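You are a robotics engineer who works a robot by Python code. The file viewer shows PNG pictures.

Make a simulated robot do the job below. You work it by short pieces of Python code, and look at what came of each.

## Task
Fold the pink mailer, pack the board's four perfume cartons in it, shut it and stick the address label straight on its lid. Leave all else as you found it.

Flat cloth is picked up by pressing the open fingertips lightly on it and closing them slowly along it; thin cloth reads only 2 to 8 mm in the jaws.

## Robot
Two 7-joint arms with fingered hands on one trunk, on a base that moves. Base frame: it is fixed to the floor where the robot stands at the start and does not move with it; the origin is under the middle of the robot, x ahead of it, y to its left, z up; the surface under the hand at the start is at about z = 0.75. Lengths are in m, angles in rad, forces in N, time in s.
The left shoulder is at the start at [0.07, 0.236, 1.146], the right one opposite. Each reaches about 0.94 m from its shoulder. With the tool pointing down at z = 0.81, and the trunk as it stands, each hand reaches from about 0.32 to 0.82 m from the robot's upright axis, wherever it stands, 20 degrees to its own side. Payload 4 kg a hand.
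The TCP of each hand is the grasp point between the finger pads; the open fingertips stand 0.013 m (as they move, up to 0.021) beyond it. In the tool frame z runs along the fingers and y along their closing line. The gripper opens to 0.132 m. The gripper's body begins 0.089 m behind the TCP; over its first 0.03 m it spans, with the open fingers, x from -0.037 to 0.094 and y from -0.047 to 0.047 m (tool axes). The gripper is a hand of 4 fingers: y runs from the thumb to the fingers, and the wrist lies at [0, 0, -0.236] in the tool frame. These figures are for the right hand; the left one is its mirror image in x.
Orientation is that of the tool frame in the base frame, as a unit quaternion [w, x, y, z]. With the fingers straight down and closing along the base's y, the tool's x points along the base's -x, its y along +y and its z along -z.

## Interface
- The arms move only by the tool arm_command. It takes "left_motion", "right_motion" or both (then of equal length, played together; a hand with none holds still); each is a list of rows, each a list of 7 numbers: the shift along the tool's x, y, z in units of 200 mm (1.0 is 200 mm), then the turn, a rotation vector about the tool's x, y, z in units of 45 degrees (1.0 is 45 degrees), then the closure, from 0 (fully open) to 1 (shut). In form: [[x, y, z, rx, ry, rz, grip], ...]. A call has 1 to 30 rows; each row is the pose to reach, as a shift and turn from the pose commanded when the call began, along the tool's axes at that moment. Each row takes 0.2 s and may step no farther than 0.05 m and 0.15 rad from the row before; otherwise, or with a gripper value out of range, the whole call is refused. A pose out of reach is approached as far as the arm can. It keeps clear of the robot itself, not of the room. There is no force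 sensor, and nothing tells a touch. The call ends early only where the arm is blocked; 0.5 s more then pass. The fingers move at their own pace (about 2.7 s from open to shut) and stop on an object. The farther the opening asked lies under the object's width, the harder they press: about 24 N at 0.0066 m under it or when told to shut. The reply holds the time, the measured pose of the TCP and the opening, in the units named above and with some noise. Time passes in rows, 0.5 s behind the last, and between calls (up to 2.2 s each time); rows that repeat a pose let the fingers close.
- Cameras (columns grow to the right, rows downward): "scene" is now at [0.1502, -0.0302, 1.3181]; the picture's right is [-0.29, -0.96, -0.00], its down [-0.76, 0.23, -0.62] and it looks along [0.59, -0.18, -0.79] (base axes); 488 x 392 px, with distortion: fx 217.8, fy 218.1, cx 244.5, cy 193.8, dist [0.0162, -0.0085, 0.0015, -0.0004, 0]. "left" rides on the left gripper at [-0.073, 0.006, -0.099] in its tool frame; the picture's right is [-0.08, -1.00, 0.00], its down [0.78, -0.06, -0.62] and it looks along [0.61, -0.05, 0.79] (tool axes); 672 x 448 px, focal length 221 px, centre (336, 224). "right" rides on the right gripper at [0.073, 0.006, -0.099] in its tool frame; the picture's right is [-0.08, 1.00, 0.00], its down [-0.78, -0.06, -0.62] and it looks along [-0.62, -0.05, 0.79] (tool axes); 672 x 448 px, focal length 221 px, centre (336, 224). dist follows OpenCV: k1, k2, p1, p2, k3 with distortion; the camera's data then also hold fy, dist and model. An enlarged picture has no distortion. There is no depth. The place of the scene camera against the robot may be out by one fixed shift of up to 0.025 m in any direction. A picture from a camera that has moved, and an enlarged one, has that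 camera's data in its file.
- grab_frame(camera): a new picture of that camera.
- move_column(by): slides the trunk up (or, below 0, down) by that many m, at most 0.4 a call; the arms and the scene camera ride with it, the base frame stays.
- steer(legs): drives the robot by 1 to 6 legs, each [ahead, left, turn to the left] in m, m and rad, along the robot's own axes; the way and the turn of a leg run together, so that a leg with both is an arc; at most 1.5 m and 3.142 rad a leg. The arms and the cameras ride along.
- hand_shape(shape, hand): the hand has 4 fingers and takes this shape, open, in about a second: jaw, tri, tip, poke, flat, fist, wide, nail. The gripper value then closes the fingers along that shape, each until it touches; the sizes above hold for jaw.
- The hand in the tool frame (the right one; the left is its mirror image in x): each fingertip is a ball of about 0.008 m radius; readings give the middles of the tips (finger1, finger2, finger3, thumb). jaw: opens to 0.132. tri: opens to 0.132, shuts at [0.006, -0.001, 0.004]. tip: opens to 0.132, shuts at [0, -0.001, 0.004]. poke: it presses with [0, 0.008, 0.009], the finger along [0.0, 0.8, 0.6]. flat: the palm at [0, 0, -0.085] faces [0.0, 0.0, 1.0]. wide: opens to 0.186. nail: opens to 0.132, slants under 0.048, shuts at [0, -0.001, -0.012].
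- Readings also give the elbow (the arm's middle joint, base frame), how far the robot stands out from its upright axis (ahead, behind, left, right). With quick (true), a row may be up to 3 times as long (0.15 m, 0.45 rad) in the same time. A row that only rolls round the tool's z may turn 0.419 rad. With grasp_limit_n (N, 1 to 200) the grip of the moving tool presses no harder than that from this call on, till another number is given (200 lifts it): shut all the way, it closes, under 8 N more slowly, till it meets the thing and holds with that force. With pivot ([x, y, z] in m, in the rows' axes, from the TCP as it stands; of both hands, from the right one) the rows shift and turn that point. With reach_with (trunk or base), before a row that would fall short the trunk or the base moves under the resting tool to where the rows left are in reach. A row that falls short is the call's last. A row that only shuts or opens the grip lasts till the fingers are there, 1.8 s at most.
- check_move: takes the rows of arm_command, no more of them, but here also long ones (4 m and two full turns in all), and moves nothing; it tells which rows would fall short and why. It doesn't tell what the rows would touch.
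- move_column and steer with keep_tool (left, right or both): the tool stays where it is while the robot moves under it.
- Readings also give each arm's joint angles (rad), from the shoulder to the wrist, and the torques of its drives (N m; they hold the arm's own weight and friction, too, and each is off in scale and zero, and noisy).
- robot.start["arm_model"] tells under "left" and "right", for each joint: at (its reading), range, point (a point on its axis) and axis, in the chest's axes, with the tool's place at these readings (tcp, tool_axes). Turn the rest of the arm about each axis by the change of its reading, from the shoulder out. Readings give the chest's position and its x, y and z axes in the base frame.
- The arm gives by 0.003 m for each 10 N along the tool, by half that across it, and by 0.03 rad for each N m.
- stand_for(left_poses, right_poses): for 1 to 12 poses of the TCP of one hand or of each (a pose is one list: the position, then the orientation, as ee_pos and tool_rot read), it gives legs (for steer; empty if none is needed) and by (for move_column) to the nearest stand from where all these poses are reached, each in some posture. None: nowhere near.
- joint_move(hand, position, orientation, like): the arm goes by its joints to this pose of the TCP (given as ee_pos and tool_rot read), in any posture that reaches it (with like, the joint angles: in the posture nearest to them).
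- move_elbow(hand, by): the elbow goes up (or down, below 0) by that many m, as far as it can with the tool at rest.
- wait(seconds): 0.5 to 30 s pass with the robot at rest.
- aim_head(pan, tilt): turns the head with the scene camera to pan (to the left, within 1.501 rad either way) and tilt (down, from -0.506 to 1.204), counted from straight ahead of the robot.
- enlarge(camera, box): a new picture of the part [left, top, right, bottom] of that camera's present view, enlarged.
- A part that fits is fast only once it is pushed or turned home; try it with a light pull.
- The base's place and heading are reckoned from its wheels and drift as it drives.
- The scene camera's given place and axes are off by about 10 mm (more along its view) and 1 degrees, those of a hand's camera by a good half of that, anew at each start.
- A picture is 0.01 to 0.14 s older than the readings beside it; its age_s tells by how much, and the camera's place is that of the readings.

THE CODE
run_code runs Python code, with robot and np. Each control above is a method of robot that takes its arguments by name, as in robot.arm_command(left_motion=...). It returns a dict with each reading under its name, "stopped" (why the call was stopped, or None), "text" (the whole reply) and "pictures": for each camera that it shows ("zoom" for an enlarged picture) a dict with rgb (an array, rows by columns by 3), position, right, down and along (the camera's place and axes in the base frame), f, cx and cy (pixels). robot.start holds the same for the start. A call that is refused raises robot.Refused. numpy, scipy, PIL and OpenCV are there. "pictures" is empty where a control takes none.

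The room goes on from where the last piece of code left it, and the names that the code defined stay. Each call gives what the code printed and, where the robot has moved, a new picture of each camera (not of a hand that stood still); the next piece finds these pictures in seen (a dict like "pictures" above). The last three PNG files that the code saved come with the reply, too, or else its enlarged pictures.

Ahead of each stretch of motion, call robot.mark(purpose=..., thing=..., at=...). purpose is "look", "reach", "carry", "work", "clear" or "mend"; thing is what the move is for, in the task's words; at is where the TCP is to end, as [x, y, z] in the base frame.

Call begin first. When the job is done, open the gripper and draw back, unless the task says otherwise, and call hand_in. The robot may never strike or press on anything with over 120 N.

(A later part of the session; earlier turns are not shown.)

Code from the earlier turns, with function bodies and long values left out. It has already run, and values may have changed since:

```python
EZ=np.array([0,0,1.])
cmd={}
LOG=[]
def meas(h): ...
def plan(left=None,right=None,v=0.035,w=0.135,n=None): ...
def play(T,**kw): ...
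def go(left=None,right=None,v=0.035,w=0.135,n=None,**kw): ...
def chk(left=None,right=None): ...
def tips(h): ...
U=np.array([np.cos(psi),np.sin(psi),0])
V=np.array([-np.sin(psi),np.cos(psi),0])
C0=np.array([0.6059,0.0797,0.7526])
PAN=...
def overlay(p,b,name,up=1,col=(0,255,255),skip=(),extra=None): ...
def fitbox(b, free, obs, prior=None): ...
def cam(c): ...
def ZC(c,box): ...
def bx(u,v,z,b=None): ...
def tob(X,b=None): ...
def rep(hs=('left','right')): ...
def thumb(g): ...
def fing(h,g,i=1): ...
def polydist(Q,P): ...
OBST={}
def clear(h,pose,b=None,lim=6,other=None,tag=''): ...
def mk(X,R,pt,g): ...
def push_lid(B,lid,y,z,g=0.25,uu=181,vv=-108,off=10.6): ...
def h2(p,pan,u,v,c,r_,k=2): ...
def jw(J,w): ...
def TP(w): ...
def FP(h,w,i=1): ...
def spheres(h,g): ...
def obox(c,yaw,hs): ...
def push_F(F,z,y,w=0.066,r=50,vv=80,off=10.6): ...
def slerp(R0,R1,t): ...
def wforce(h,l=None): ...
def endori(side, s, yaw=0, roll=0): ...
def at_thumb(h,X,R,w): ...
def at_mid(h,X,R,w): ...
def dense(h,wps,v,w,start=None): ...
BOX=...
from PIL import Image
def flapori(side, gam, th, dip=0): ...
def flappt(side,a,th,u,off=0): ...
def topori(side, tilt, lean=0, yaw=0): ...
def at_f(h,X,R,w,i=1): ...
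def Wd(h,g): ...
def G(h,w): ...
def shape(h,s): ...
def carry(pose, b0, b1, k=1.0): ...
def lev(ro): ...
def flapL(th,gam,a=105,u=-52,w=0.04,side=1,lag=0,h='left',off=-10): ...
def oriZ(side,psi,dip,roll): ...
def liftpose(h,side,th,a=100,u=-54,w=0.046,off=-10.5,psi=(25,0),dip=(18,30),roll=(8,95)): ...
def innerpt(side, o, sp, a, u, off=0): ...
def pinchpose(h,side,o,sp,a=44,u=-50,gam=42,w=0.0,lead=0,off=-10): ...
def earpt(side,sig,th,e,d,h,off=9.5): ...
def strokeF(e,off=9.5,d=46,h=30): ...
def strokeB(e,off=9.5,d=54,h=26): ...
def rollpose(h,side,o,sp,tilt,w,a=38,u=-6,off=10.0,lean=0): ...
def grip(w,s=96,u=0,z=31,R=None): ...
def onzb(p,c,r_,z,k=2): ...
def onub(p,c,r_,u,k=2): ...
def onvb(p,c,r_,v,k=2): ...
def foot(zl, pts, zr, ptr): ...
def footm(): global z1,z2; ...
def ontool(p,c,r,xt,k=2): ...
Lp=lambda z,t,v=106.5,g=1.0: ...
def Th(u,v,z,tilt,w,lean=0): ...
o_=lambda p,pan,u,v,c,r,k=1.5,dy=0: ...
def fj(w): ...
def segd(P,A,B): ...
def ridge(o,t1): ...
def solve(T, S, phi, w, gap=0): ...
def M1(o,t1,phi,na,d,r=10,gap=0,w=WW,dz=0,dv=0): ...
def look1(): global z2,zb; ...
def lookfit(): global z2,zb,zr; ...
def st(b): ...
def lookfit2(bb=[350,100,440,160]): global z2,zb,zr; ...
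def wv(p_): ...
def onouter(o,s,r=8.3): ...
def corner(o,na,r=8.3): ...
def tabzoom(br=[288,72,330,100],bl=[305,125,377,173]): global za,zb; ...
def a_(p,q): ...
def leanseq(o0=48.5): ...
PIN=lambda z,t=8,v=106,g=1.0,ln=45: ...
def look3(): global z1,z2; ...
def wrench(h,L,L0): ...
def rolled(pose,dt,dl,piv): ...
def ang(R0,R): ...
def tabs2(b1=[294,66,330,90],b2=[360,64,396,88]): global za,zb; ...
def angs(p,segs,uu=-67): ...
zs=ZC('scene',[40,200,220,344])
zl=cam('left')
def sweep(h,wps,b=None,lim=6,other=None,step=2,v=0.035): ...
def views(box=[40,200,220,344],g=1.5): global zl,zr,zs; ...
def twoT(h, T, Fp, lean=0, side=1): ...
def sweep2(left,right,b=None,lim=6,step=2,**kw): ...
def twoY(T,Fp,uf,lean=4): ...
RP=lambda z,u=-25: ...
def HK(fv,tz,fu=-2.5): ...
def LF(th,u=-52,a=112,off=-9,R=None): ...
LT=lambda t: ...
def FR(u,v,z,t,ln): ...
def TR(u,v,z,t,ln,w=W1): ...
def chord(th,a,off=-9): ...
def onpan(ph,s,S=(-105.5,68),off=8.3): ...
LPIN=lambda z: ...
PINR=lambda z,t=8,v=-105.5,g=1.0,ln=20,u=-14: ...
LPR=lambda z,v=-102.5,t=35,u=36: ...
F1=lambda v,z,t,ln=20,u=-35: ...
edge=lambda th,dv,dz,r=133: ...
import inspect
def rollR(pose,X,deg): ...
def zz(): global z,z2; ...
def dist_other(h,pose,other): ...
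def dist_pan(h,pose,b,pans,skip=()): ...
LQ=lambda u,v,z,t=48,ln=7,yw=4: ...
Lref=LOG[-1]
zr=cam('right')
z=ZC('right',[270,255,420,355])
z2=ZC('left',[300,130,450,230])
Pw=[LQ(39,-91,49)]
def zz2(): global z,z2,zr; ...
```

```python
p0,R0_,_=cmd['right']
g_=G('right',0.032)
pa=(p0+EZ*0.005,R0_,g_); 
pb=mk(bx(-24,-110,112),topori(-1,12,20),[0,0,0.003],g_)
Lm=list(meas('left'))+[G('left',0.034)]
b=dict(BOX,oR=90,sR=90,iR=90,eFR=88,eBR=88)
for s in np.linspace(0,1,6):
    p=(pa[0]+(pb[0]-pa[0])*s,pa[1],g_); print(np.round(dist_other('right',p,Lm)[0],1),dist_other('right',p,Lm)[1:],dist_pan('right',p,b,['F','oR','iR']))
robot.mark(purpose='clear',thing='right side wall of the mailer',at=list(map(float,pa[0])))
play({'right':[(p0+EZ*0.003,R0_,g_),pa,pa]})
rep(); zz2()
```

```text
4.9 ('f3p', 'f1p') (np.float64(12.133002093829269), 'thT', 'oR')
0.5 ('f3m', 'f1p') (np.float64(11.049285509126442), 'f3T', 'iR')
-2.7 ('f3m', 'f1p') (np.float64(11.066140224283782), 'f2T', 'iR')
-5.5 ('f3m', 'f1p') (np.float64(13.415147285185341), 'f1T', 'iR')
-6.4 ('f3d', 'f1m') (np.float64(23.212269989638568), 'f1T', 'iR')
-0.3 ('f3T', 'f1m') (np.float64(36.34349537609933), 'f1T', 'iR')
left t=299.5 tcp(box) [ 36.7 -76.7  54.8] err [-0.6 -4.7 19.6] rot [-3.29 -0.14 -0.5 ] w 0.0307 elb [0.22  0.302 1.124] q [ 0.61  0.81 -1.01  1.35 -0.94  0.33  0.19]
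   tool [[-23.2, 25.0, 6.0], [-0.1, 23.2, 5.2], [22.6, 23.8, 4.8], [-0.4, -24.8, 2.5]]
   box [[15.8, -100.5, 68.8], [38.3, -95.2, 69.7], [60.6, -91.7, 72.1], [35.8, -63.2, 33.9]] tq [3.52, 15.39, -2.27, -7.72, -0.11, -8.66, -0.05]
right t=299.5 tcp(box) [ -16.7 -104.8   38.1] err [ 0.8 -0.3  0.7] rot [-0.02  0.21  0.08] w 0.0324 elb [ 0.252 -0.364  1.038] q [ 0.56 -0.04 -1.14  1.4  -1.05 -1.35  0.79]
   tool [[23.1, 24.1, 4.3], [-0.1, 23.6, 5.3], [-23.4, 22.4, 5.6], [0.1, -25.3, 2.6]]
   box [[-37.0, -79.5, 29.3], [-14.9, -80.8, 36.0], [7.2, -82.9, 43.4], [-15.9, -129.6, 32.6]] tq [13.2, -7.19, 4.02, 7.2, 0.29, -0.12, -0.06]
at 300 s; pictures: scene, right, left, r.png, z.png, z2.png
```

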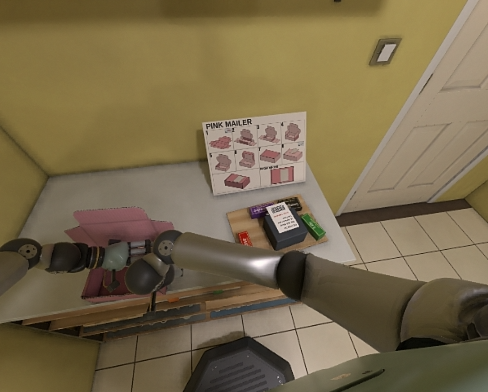

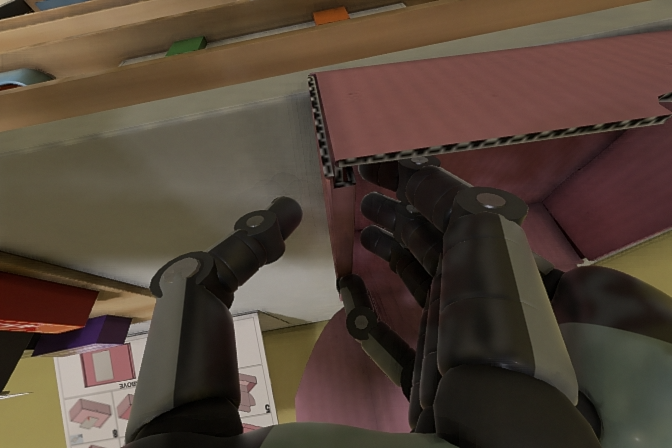

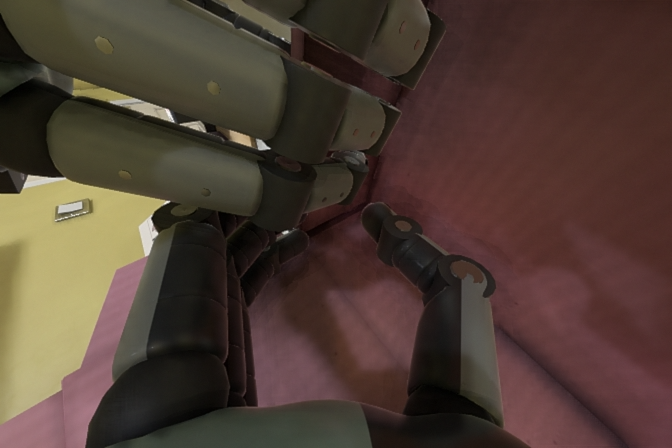

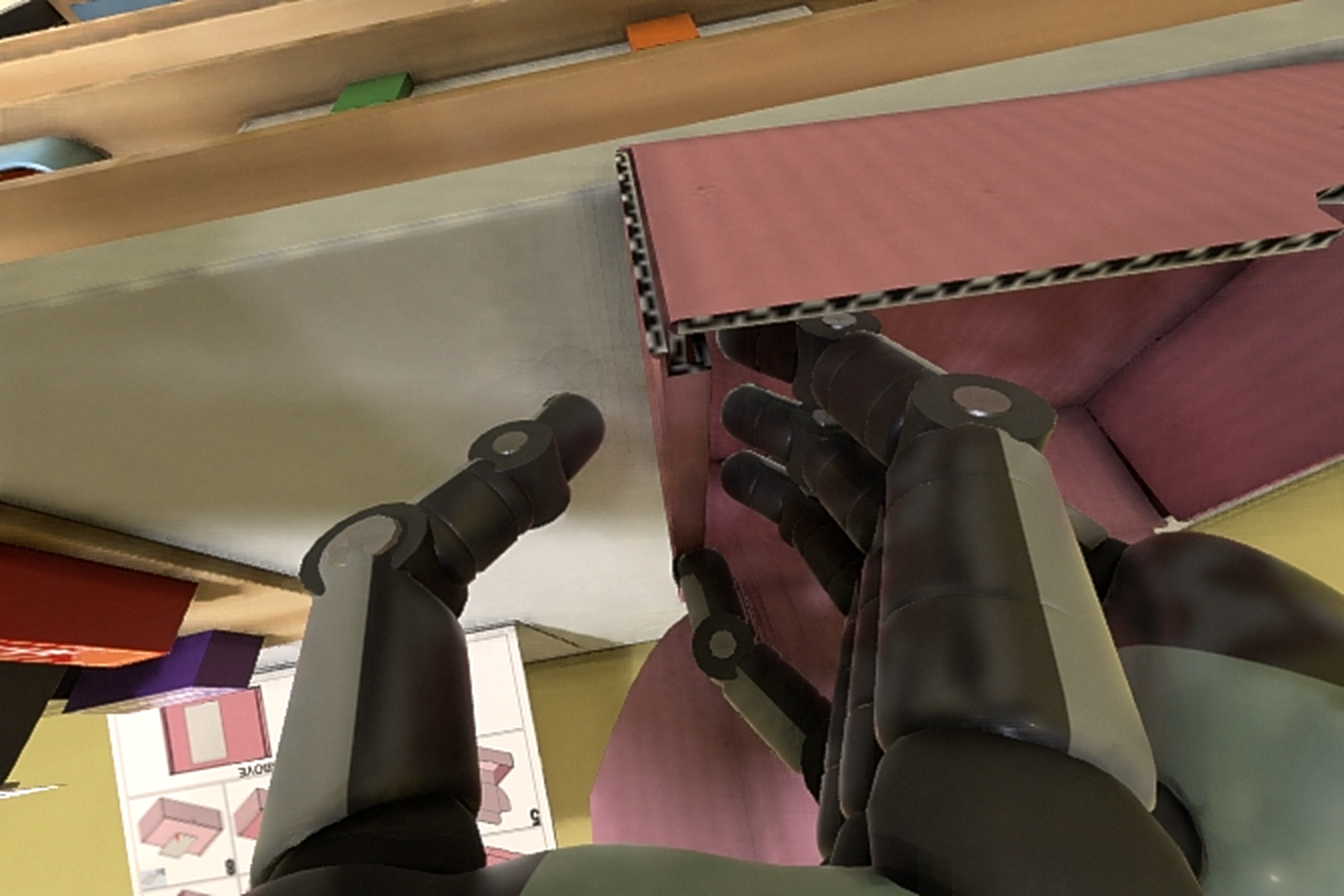

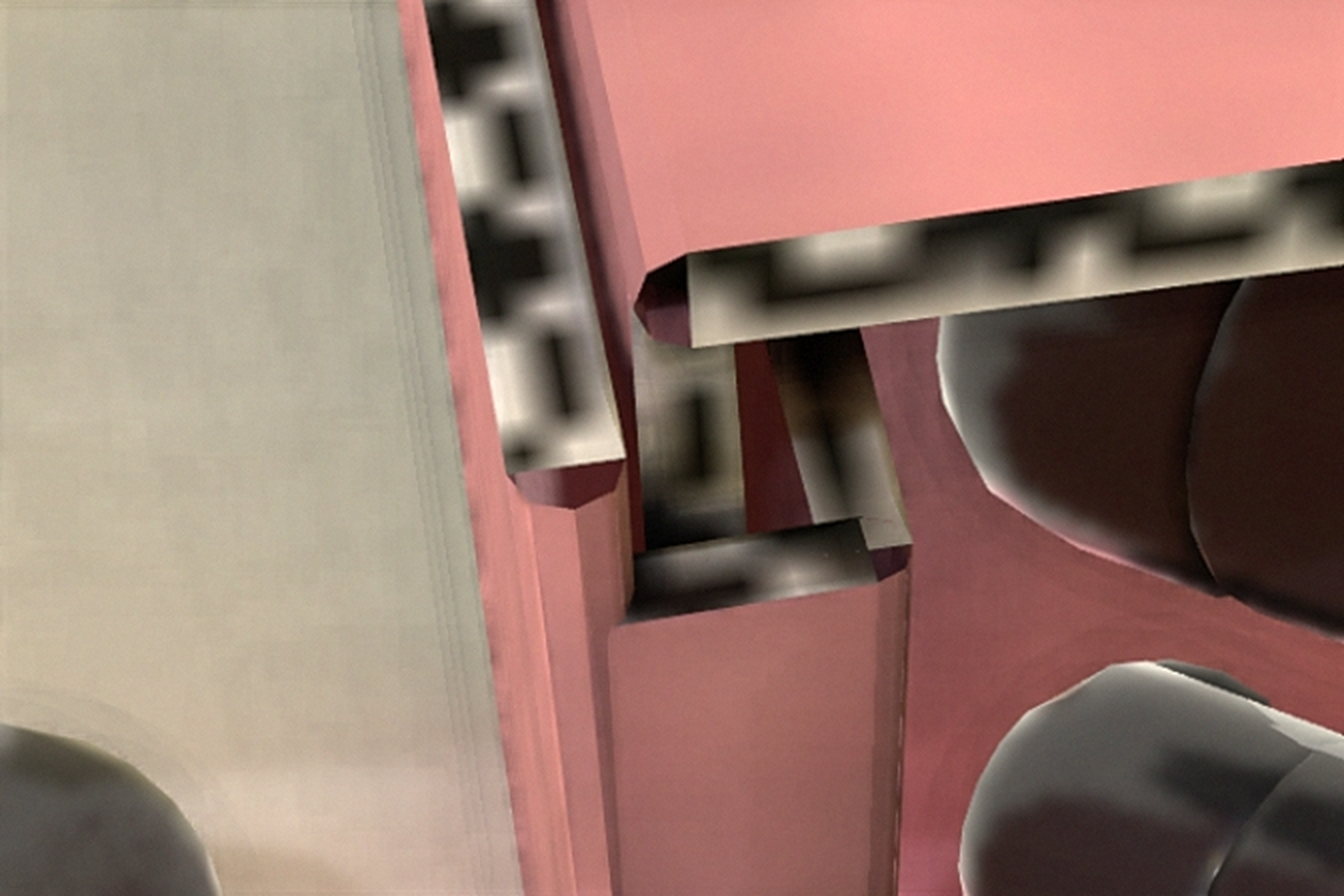

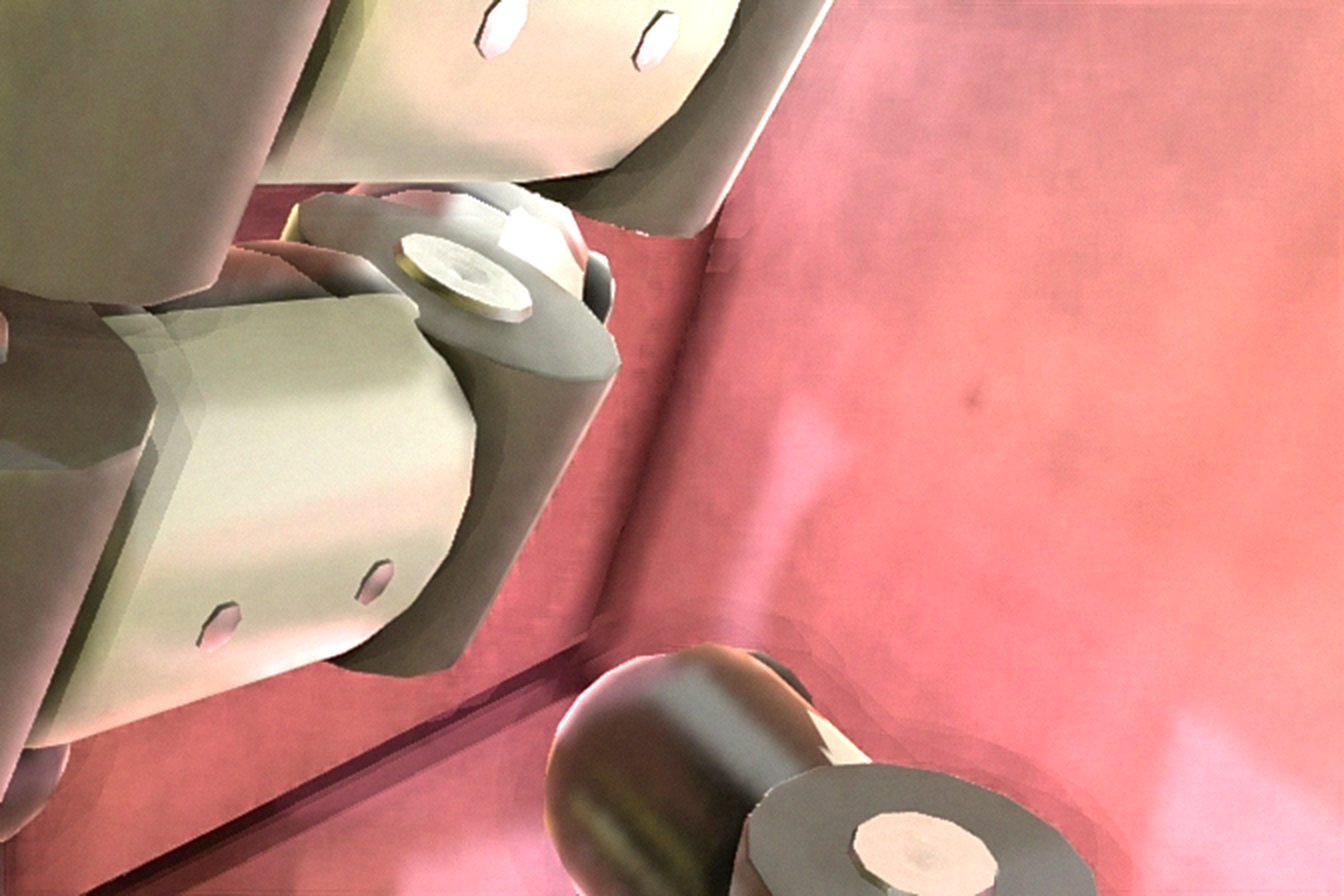

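```python
Rm=list(meas('right'))+[G('right',0.032)]
def tabp(u,v,z): return C0+(U*u+V*v+EZ*z)/1000
LW=(tabp(-175,40,175),topori(1,35,15,2),cmd['left'][2])
Pw=[LQ(40,-98,74),LQ(42,-96,84),LQ(43,-70,84),LQ(42,-35,88,44),LW]
T=plan(left=Pw,v=0.02)['left']
for p in T: print(np.round(tob(p[0])),np.round(dist_other('left',p,Rm)[0],1),dist_other('left',p,Rm)[1:],[np.round(x,1) if i==0 else x for i,x in enumerate(dist_pan('left',p,b,['lid','B','dR','dL','F','oL','iL','sL','iR','sR']))])
r_=chk(left=Pw); print(wv(LW) if 'wv' in globals() else '')
for k in ('lid','dL','dR','tuck','B'): print(k,PAN[k])
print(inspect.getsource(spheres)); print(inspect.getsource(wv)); print(OBST)
```

```text
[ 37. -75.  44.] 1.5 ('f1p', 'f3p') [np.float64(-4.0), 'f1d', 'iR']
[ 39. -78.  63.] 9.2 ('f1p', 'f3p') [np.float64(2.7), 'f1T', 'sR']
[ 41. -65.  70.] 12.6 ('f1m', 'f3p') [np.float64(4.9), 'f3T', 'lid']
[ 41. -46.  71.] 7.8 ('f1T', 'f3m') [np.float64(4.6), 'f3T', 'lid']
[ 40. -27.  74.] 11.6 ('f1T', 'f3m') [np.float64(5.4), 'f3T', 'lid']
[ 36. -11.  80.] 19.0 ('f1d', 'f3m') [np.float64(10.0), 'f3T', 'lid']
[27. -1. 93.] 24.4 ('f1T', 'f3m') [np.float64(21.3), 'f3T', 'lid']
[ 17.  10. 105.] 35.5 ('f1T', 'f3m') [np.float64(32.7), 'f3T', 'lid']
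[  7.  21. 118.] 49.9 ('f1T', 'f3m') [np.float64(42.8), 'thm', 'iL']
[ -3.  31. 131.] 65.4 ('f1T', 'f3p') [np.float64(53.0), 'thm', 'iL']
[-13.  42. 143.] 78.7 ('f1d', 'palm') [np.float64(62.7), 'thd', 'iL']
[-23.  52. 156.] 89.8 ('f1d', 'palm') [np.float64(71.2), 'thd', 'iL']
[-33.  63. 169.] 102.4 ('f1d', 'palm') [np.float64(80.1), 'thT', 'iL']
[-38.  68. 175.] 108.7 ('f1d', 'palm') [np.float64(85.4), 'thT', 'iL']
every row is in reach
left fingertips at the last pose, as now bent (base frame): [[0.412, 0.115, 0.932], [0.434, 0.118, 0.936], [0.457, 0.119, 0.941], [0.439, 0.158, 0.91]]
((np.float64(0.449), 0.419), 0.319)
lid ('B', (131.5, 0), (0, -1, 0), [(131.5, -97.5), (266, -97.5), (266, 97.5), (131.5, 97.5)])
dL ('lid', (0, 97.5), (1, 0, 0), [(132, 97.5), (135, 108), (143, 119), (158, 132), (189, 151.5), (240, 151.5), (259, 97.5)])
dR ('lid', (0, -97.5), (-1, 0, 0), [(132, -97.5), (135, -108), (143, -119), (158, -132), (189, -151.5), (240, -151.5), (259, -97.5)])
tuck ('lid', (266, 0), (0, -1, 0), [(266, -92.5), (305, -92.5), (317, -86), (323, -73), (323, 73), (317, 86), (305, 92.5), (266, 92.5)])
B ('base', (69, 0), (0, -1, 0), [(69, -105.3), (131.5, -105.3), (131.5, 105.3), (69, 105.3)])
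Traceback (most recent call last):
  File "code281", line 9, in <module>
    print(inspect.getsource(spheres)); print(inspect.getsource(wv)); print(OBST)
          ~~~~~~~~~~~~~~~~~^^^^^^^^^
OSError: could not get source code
at 300 s; pictures: scene
```

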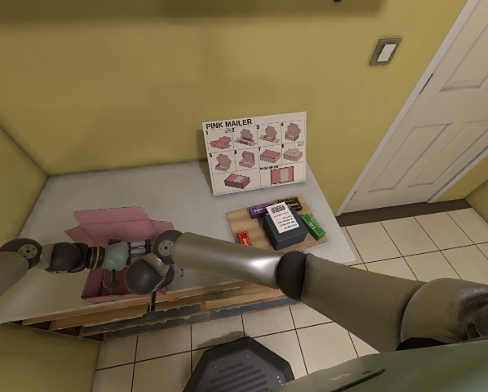

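```python
LW=(tabp(-170,0,150),topori(1,38,14,2),cmd['left'][2])
Pw=[LQ(40,-98,74)+(0.012,),LQ(42,-96,84)+(0.012,),LQ(43,-70,84),LQ(42,-35,88,44),LW]
robot.mark(purpose='clear',thing='pink mailer',at=list(map(float,LW[0])))
go(left=Pw,v=0.028)
rep(); views()
```

```text
left t=302.2 tcp(box) [-30.9  28.6 150.7] err [0.2 0.2 0.7] rot [-0.25  0.22  0.22] w 0.0307 elb [0.13  0.394 1.236] q [ 0.5   1.31 -0.89  1.91 -0.83  0.21  0.39]
   tool [[-22.6, 23.1, 4.7], [-0.1, 23.2, 5.2], [22.6, 23.8, 4.8], [-0.4, -24.8, 2.5]]
   box [[-50.7, 3.4, 157.2], [-28.9, 7.3, 161.1], [-7.1, 11.3, 166.0], [-31.4, 46.5, 133.4]] tq [12.92, 13.87, 10.46, 3.37, 0.71, 0.66, 0.19]
right t=302.2 tcp(box) [ -14.8 -104.8   37. ] err [ 2.7 -0.3 -0.4] rot [-0.15  0.31  0.18] w 0.0321 elb [ 0.253 -0.366  1.039] q [ 0.56 -0.03 -1.14  1.41 -1.05 -1.35  0.8 ]
   tool [[23.1, 24.1, 4.3], [-0.1, 23.6, 5.3], [-23.6, 24.1, 5.7], [0.1, -25.3, 2.6]]
   box [[-35.2, -79.5, 28.1], [-13.0, -80.8, 34.9], [9.3, -81.1, 42.4], [-14.0, -129.6, 31.5]] tq [13.76, -6.96, 3.72, 6.93, 0.39, -0.2, -0.01]
at 302 s; pictures: scene, left, s.png, r.png, l.png
```

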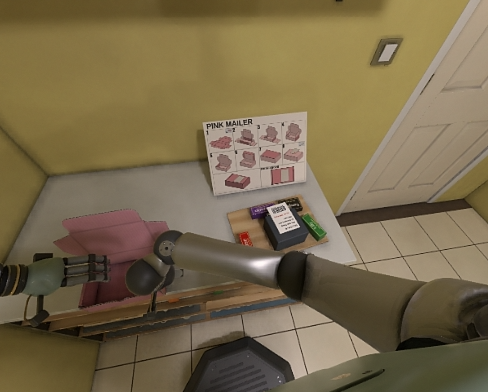

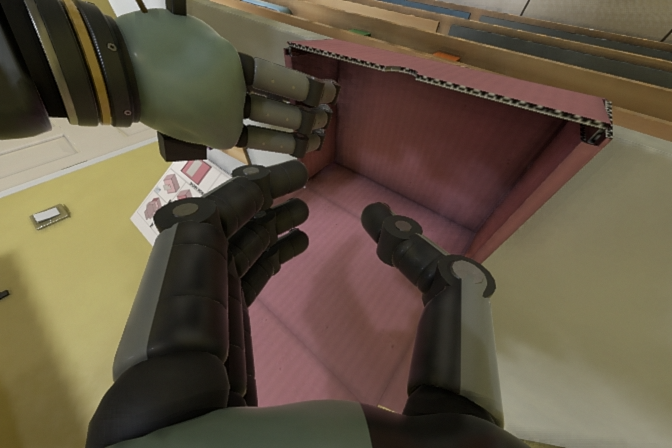

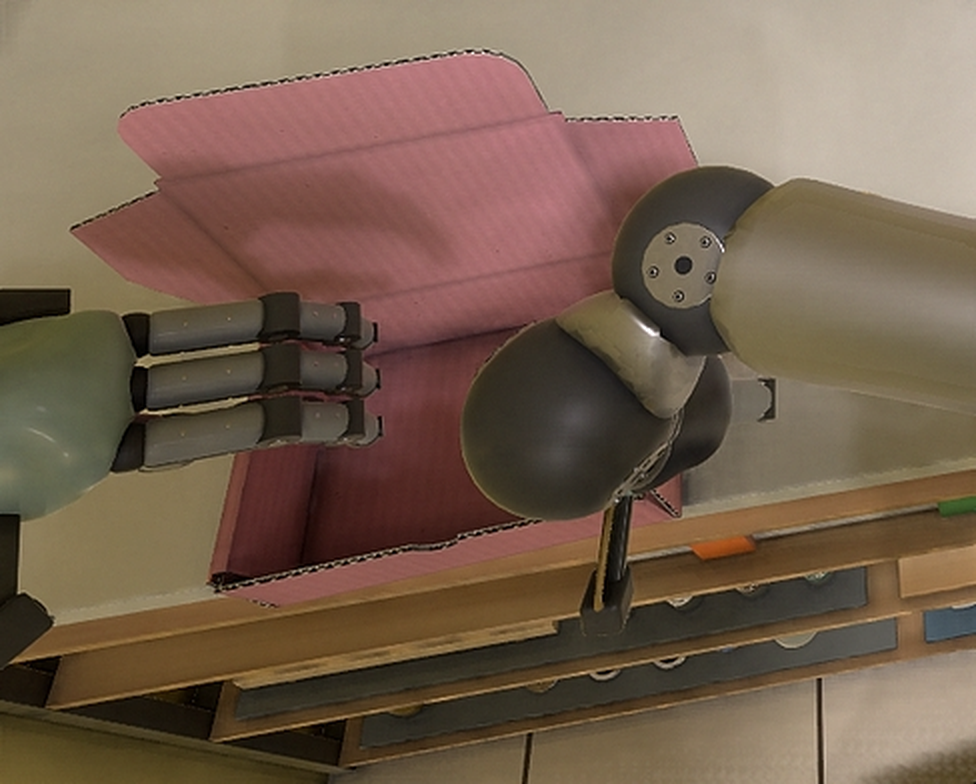

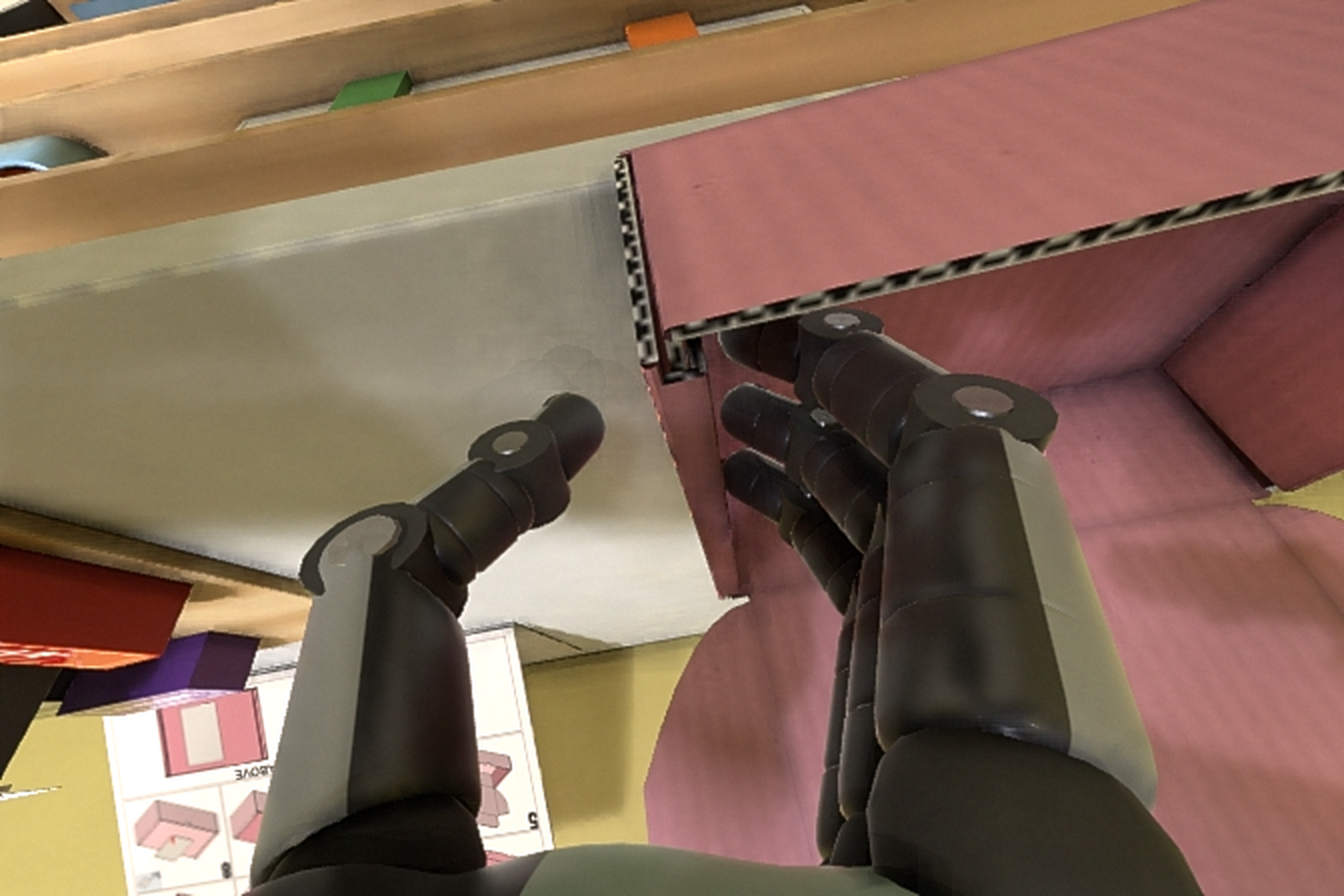

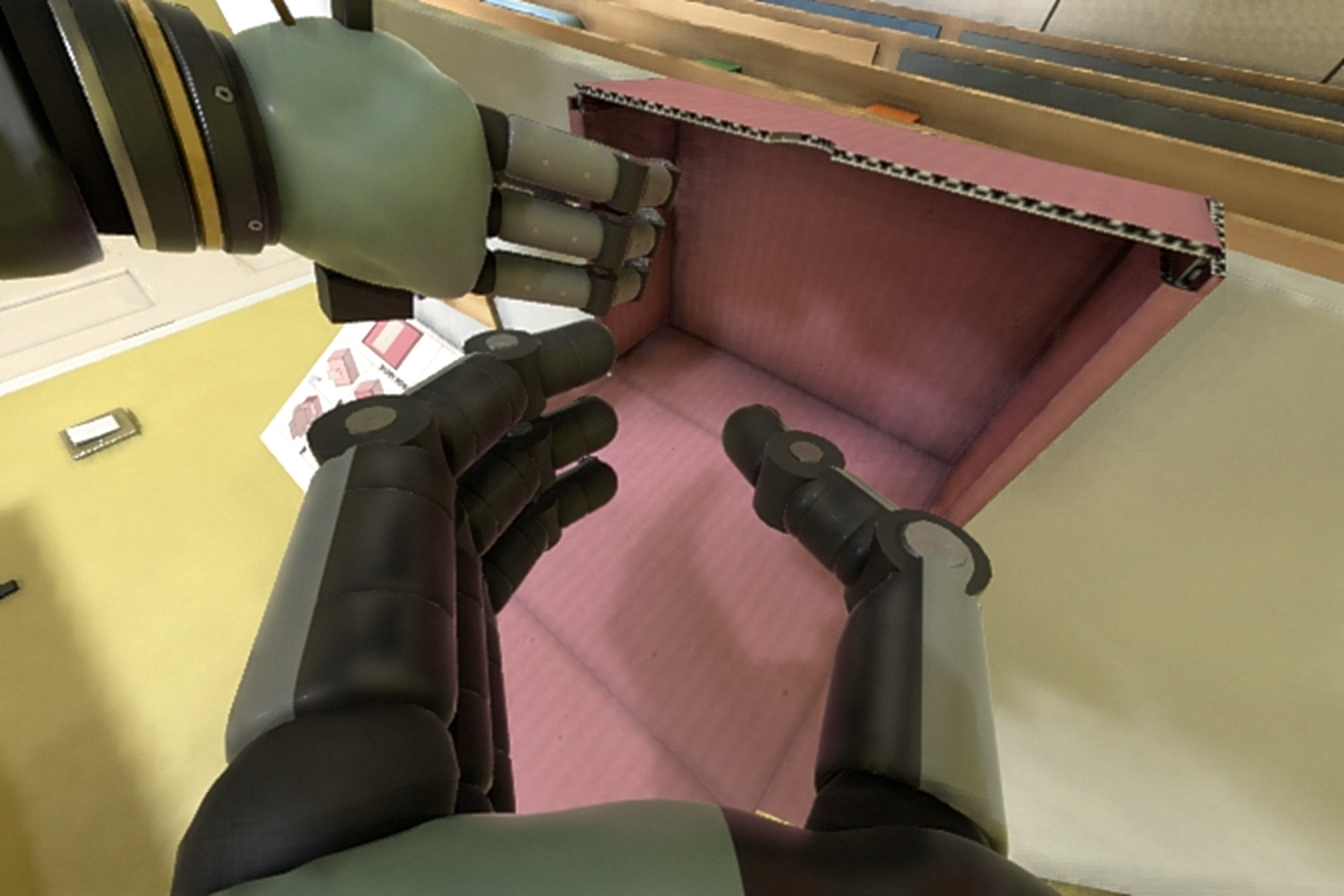

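```python
z2=ZC('left',[270,40,480,180]); Image.fromarray(np.clip(z2['rgb']*2.2,0,255).astype(np.uint8)).resize((1344,896),Image.LANCZOS).save('z2.png')
obs=[o_(zs,'lid',266,97.5,156,180,1),o_(zs,'lid',266,-97.5,562,112,1),o_(zs,'dL',240,151.5,71,230,1),o_(zs,'dR',240,-151.5,678,117,1),o_(zs,'F',-132,105.3,217,589,1),o_(zs,'base',-69,108,277,606,1),o_(zs,'base',-69,-108,680,517,1)]
print(zs['rgb'].shape)
sc=976/zs['rgb'].shape[1]
obs=[(p,pan,u,v,(c+.5)/sc-.5,(r+.5)/sc-.5) for p,pan,u,v,c,r in obs]
B2=fitbox(dict(BOX,oR=90,sR=90,iR=90,eFR=90,eBR=90),['u','v','yaw','B','lid','F','dL','dR'],obs,{'F':0.3,'B':0.3,'dL':0.05,'dR':0.05})
overlay(zs,B2,'s.png',2); overlay(zl,B2,'l.png',2)
```

```text
(392, 488, 3)
{'u': -146.1, 'v': -19.2, 'yaw': 3.1, 'B': 83.7, 'lid': 0.1, 'F': 85.6, 'dL': 0.3, 'dR': -4.5} res [0.8 0.7 0.3 0.4 0.4 0.1 0.4]
at 302 s; pictures: z2.png, s.png, l.png
```

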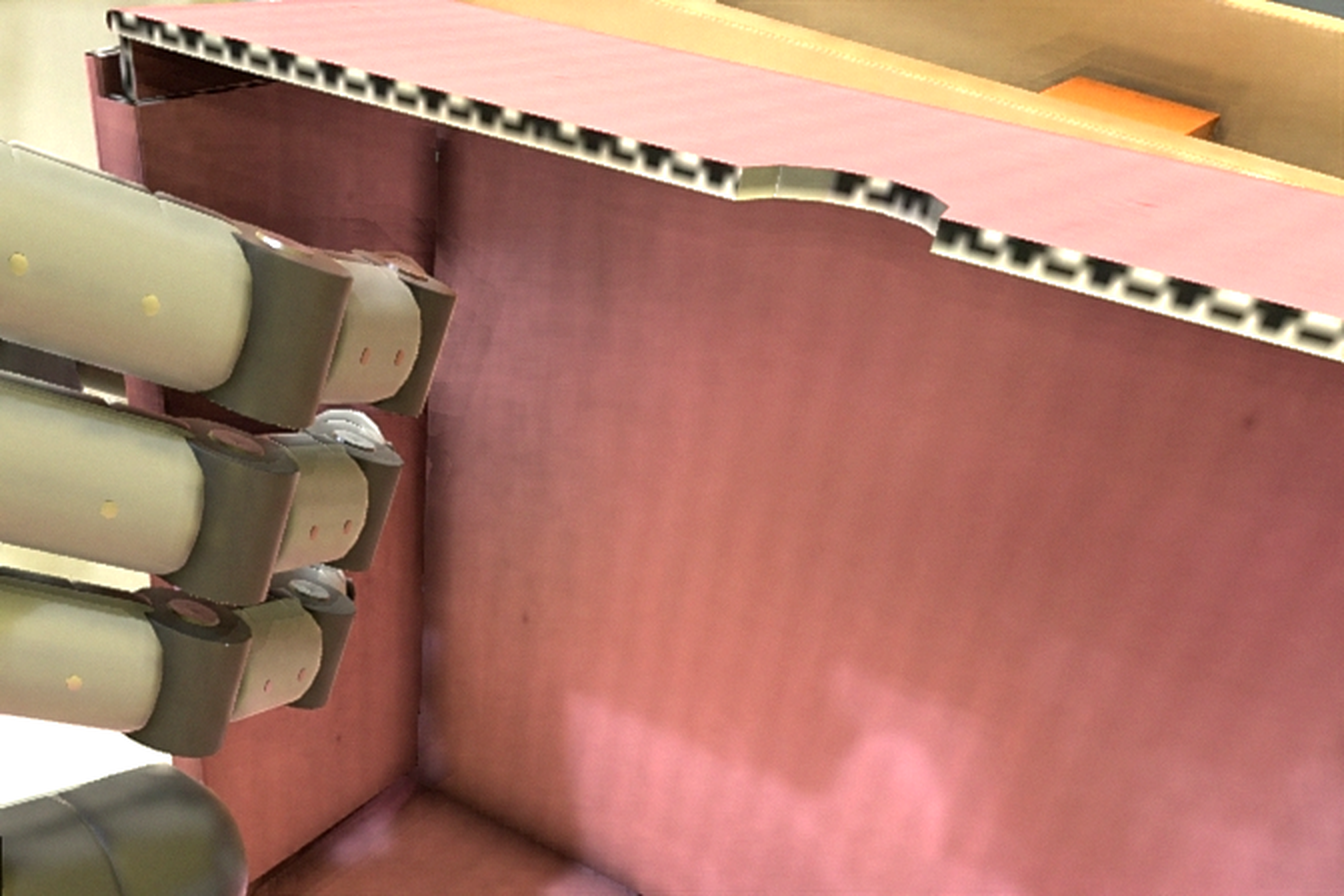

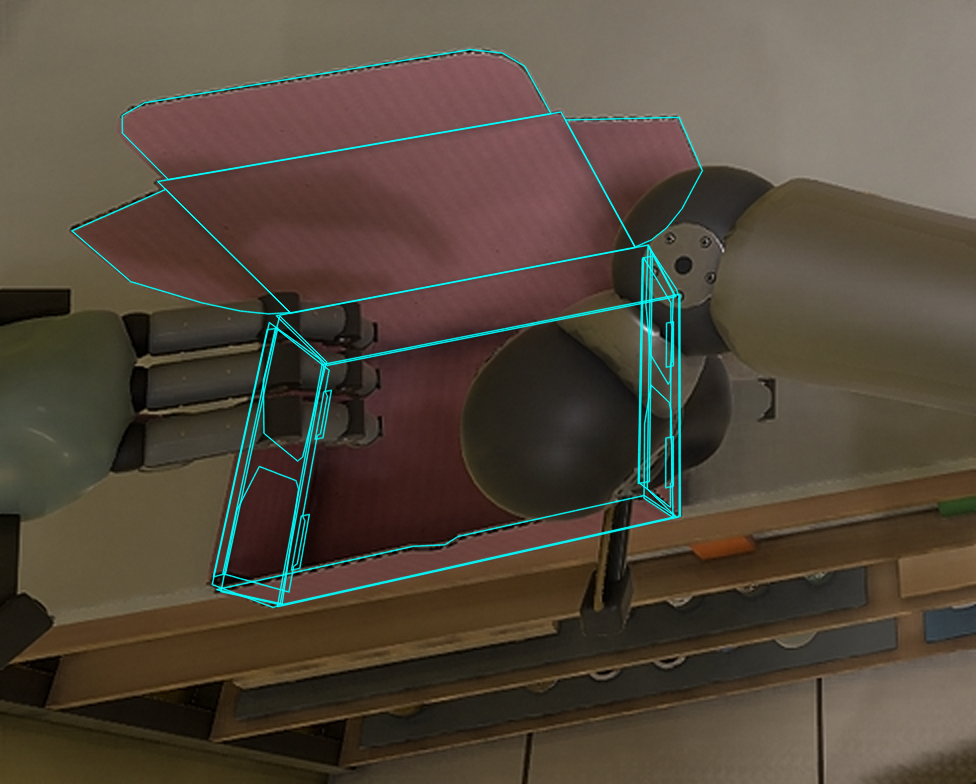

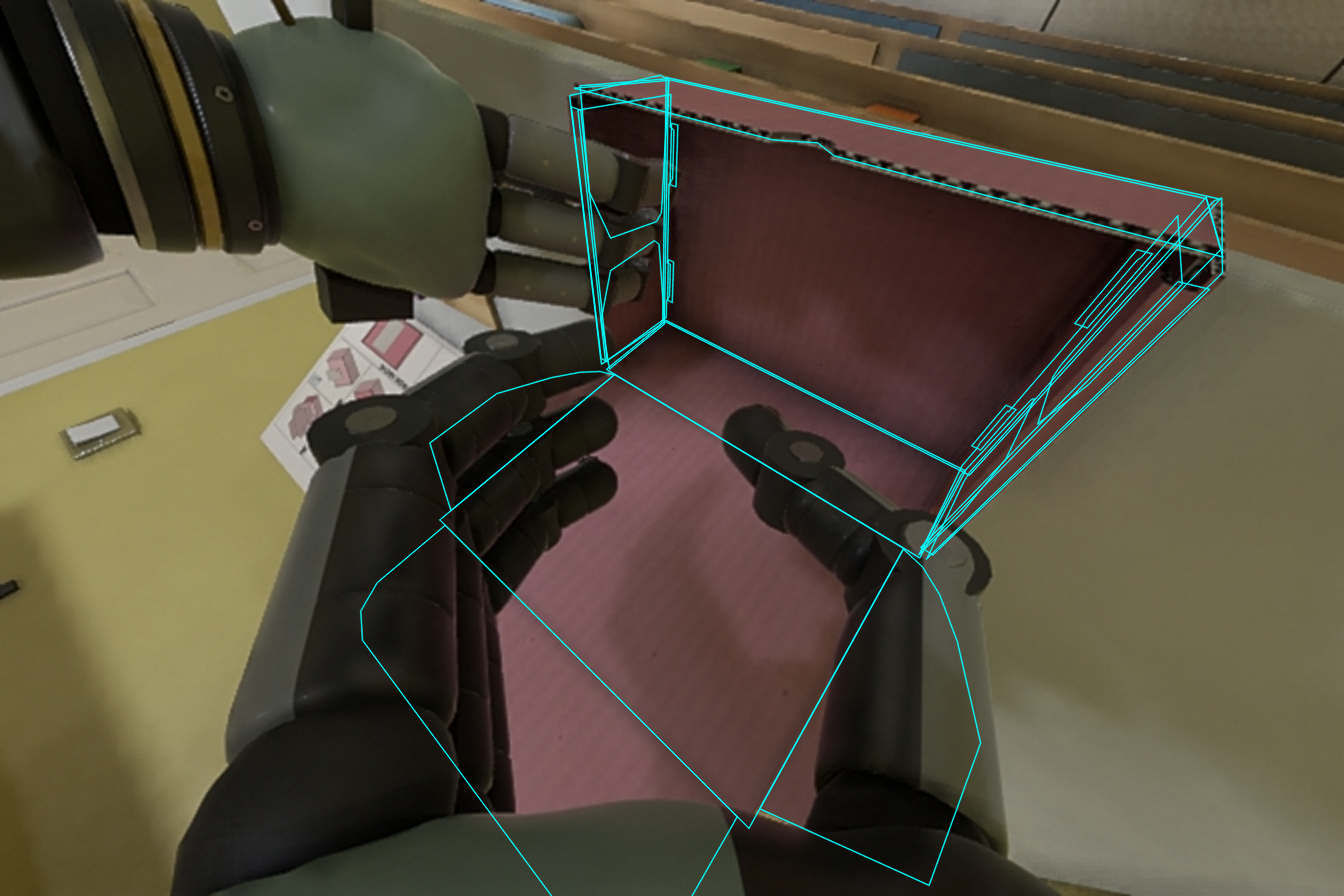

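```python
BOX=B2
zb=ZC('scene',[222,185,332,273]); Image.fromarray(np.clip(zb['rgb']*1.4,0,255).astype(np.uint8)).resize((1464,1176),Image.LANCZOS).save('z.png')
zc=ZC('scene',[200,113,312,203]); Image.fromarray(np.clip(zc['rgb']*1.2,0,255).astype(np.uint8)).resize((1464,1176),Image.LANCZOS).save('z2.png')
print(OBST)
```

```text
{'disp': (array([ 0.474, -0.465,  0.795]), array([[ 0.99756405, -0.06975647,  0.        ],
       [ 0.06975647,  0.99756405,  0.        ],
       [ 0.        ,  0.        ,  1.        ]]), array([58., 62., 42.])), 'rose': (array([ 0.453, -0.318,  0.774]), array([[ 0.99939083, -0.0348995 ,  0.        ],
       [ 0.0348995 ,  0.99939083,  0.        ],
       [ 0.        ,  0.        ,  1.        ]]), array([52., 18., 19.])), 'lav': (array([ 0.584, -0.424,  0.774]), array([[ 0.99939083, -0.0348995 ,  0.        ],
       [ 0.0348995 ,  0.99939083,  0.        ],
       [ 0.        ,  0.        ,  1.        ]]), array([19., 53., 19.])), 'board': (array([ 0.513, -0.452,  0.752]), array([[ 0.99939083, -0.0348995 ,  0.        ],
       [ 0.0348995 ,  0.99939083,  0.        ],
       [ 0.        ,  0.        ,  1.        ]]), array([118., 166.,   5.])), 'label': (array([ 0.545, -0.461,  0.834]), array([[ 0.99756405, -0.06975647,  0.        ],
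       [ 0.06975647,  0.99756405,  0.        ],
       [ 0.        ,  0.        ,  1.        ]]), array([18., 40.,  3.]))}
at 302 s; pictures: z.png, z2.png
```

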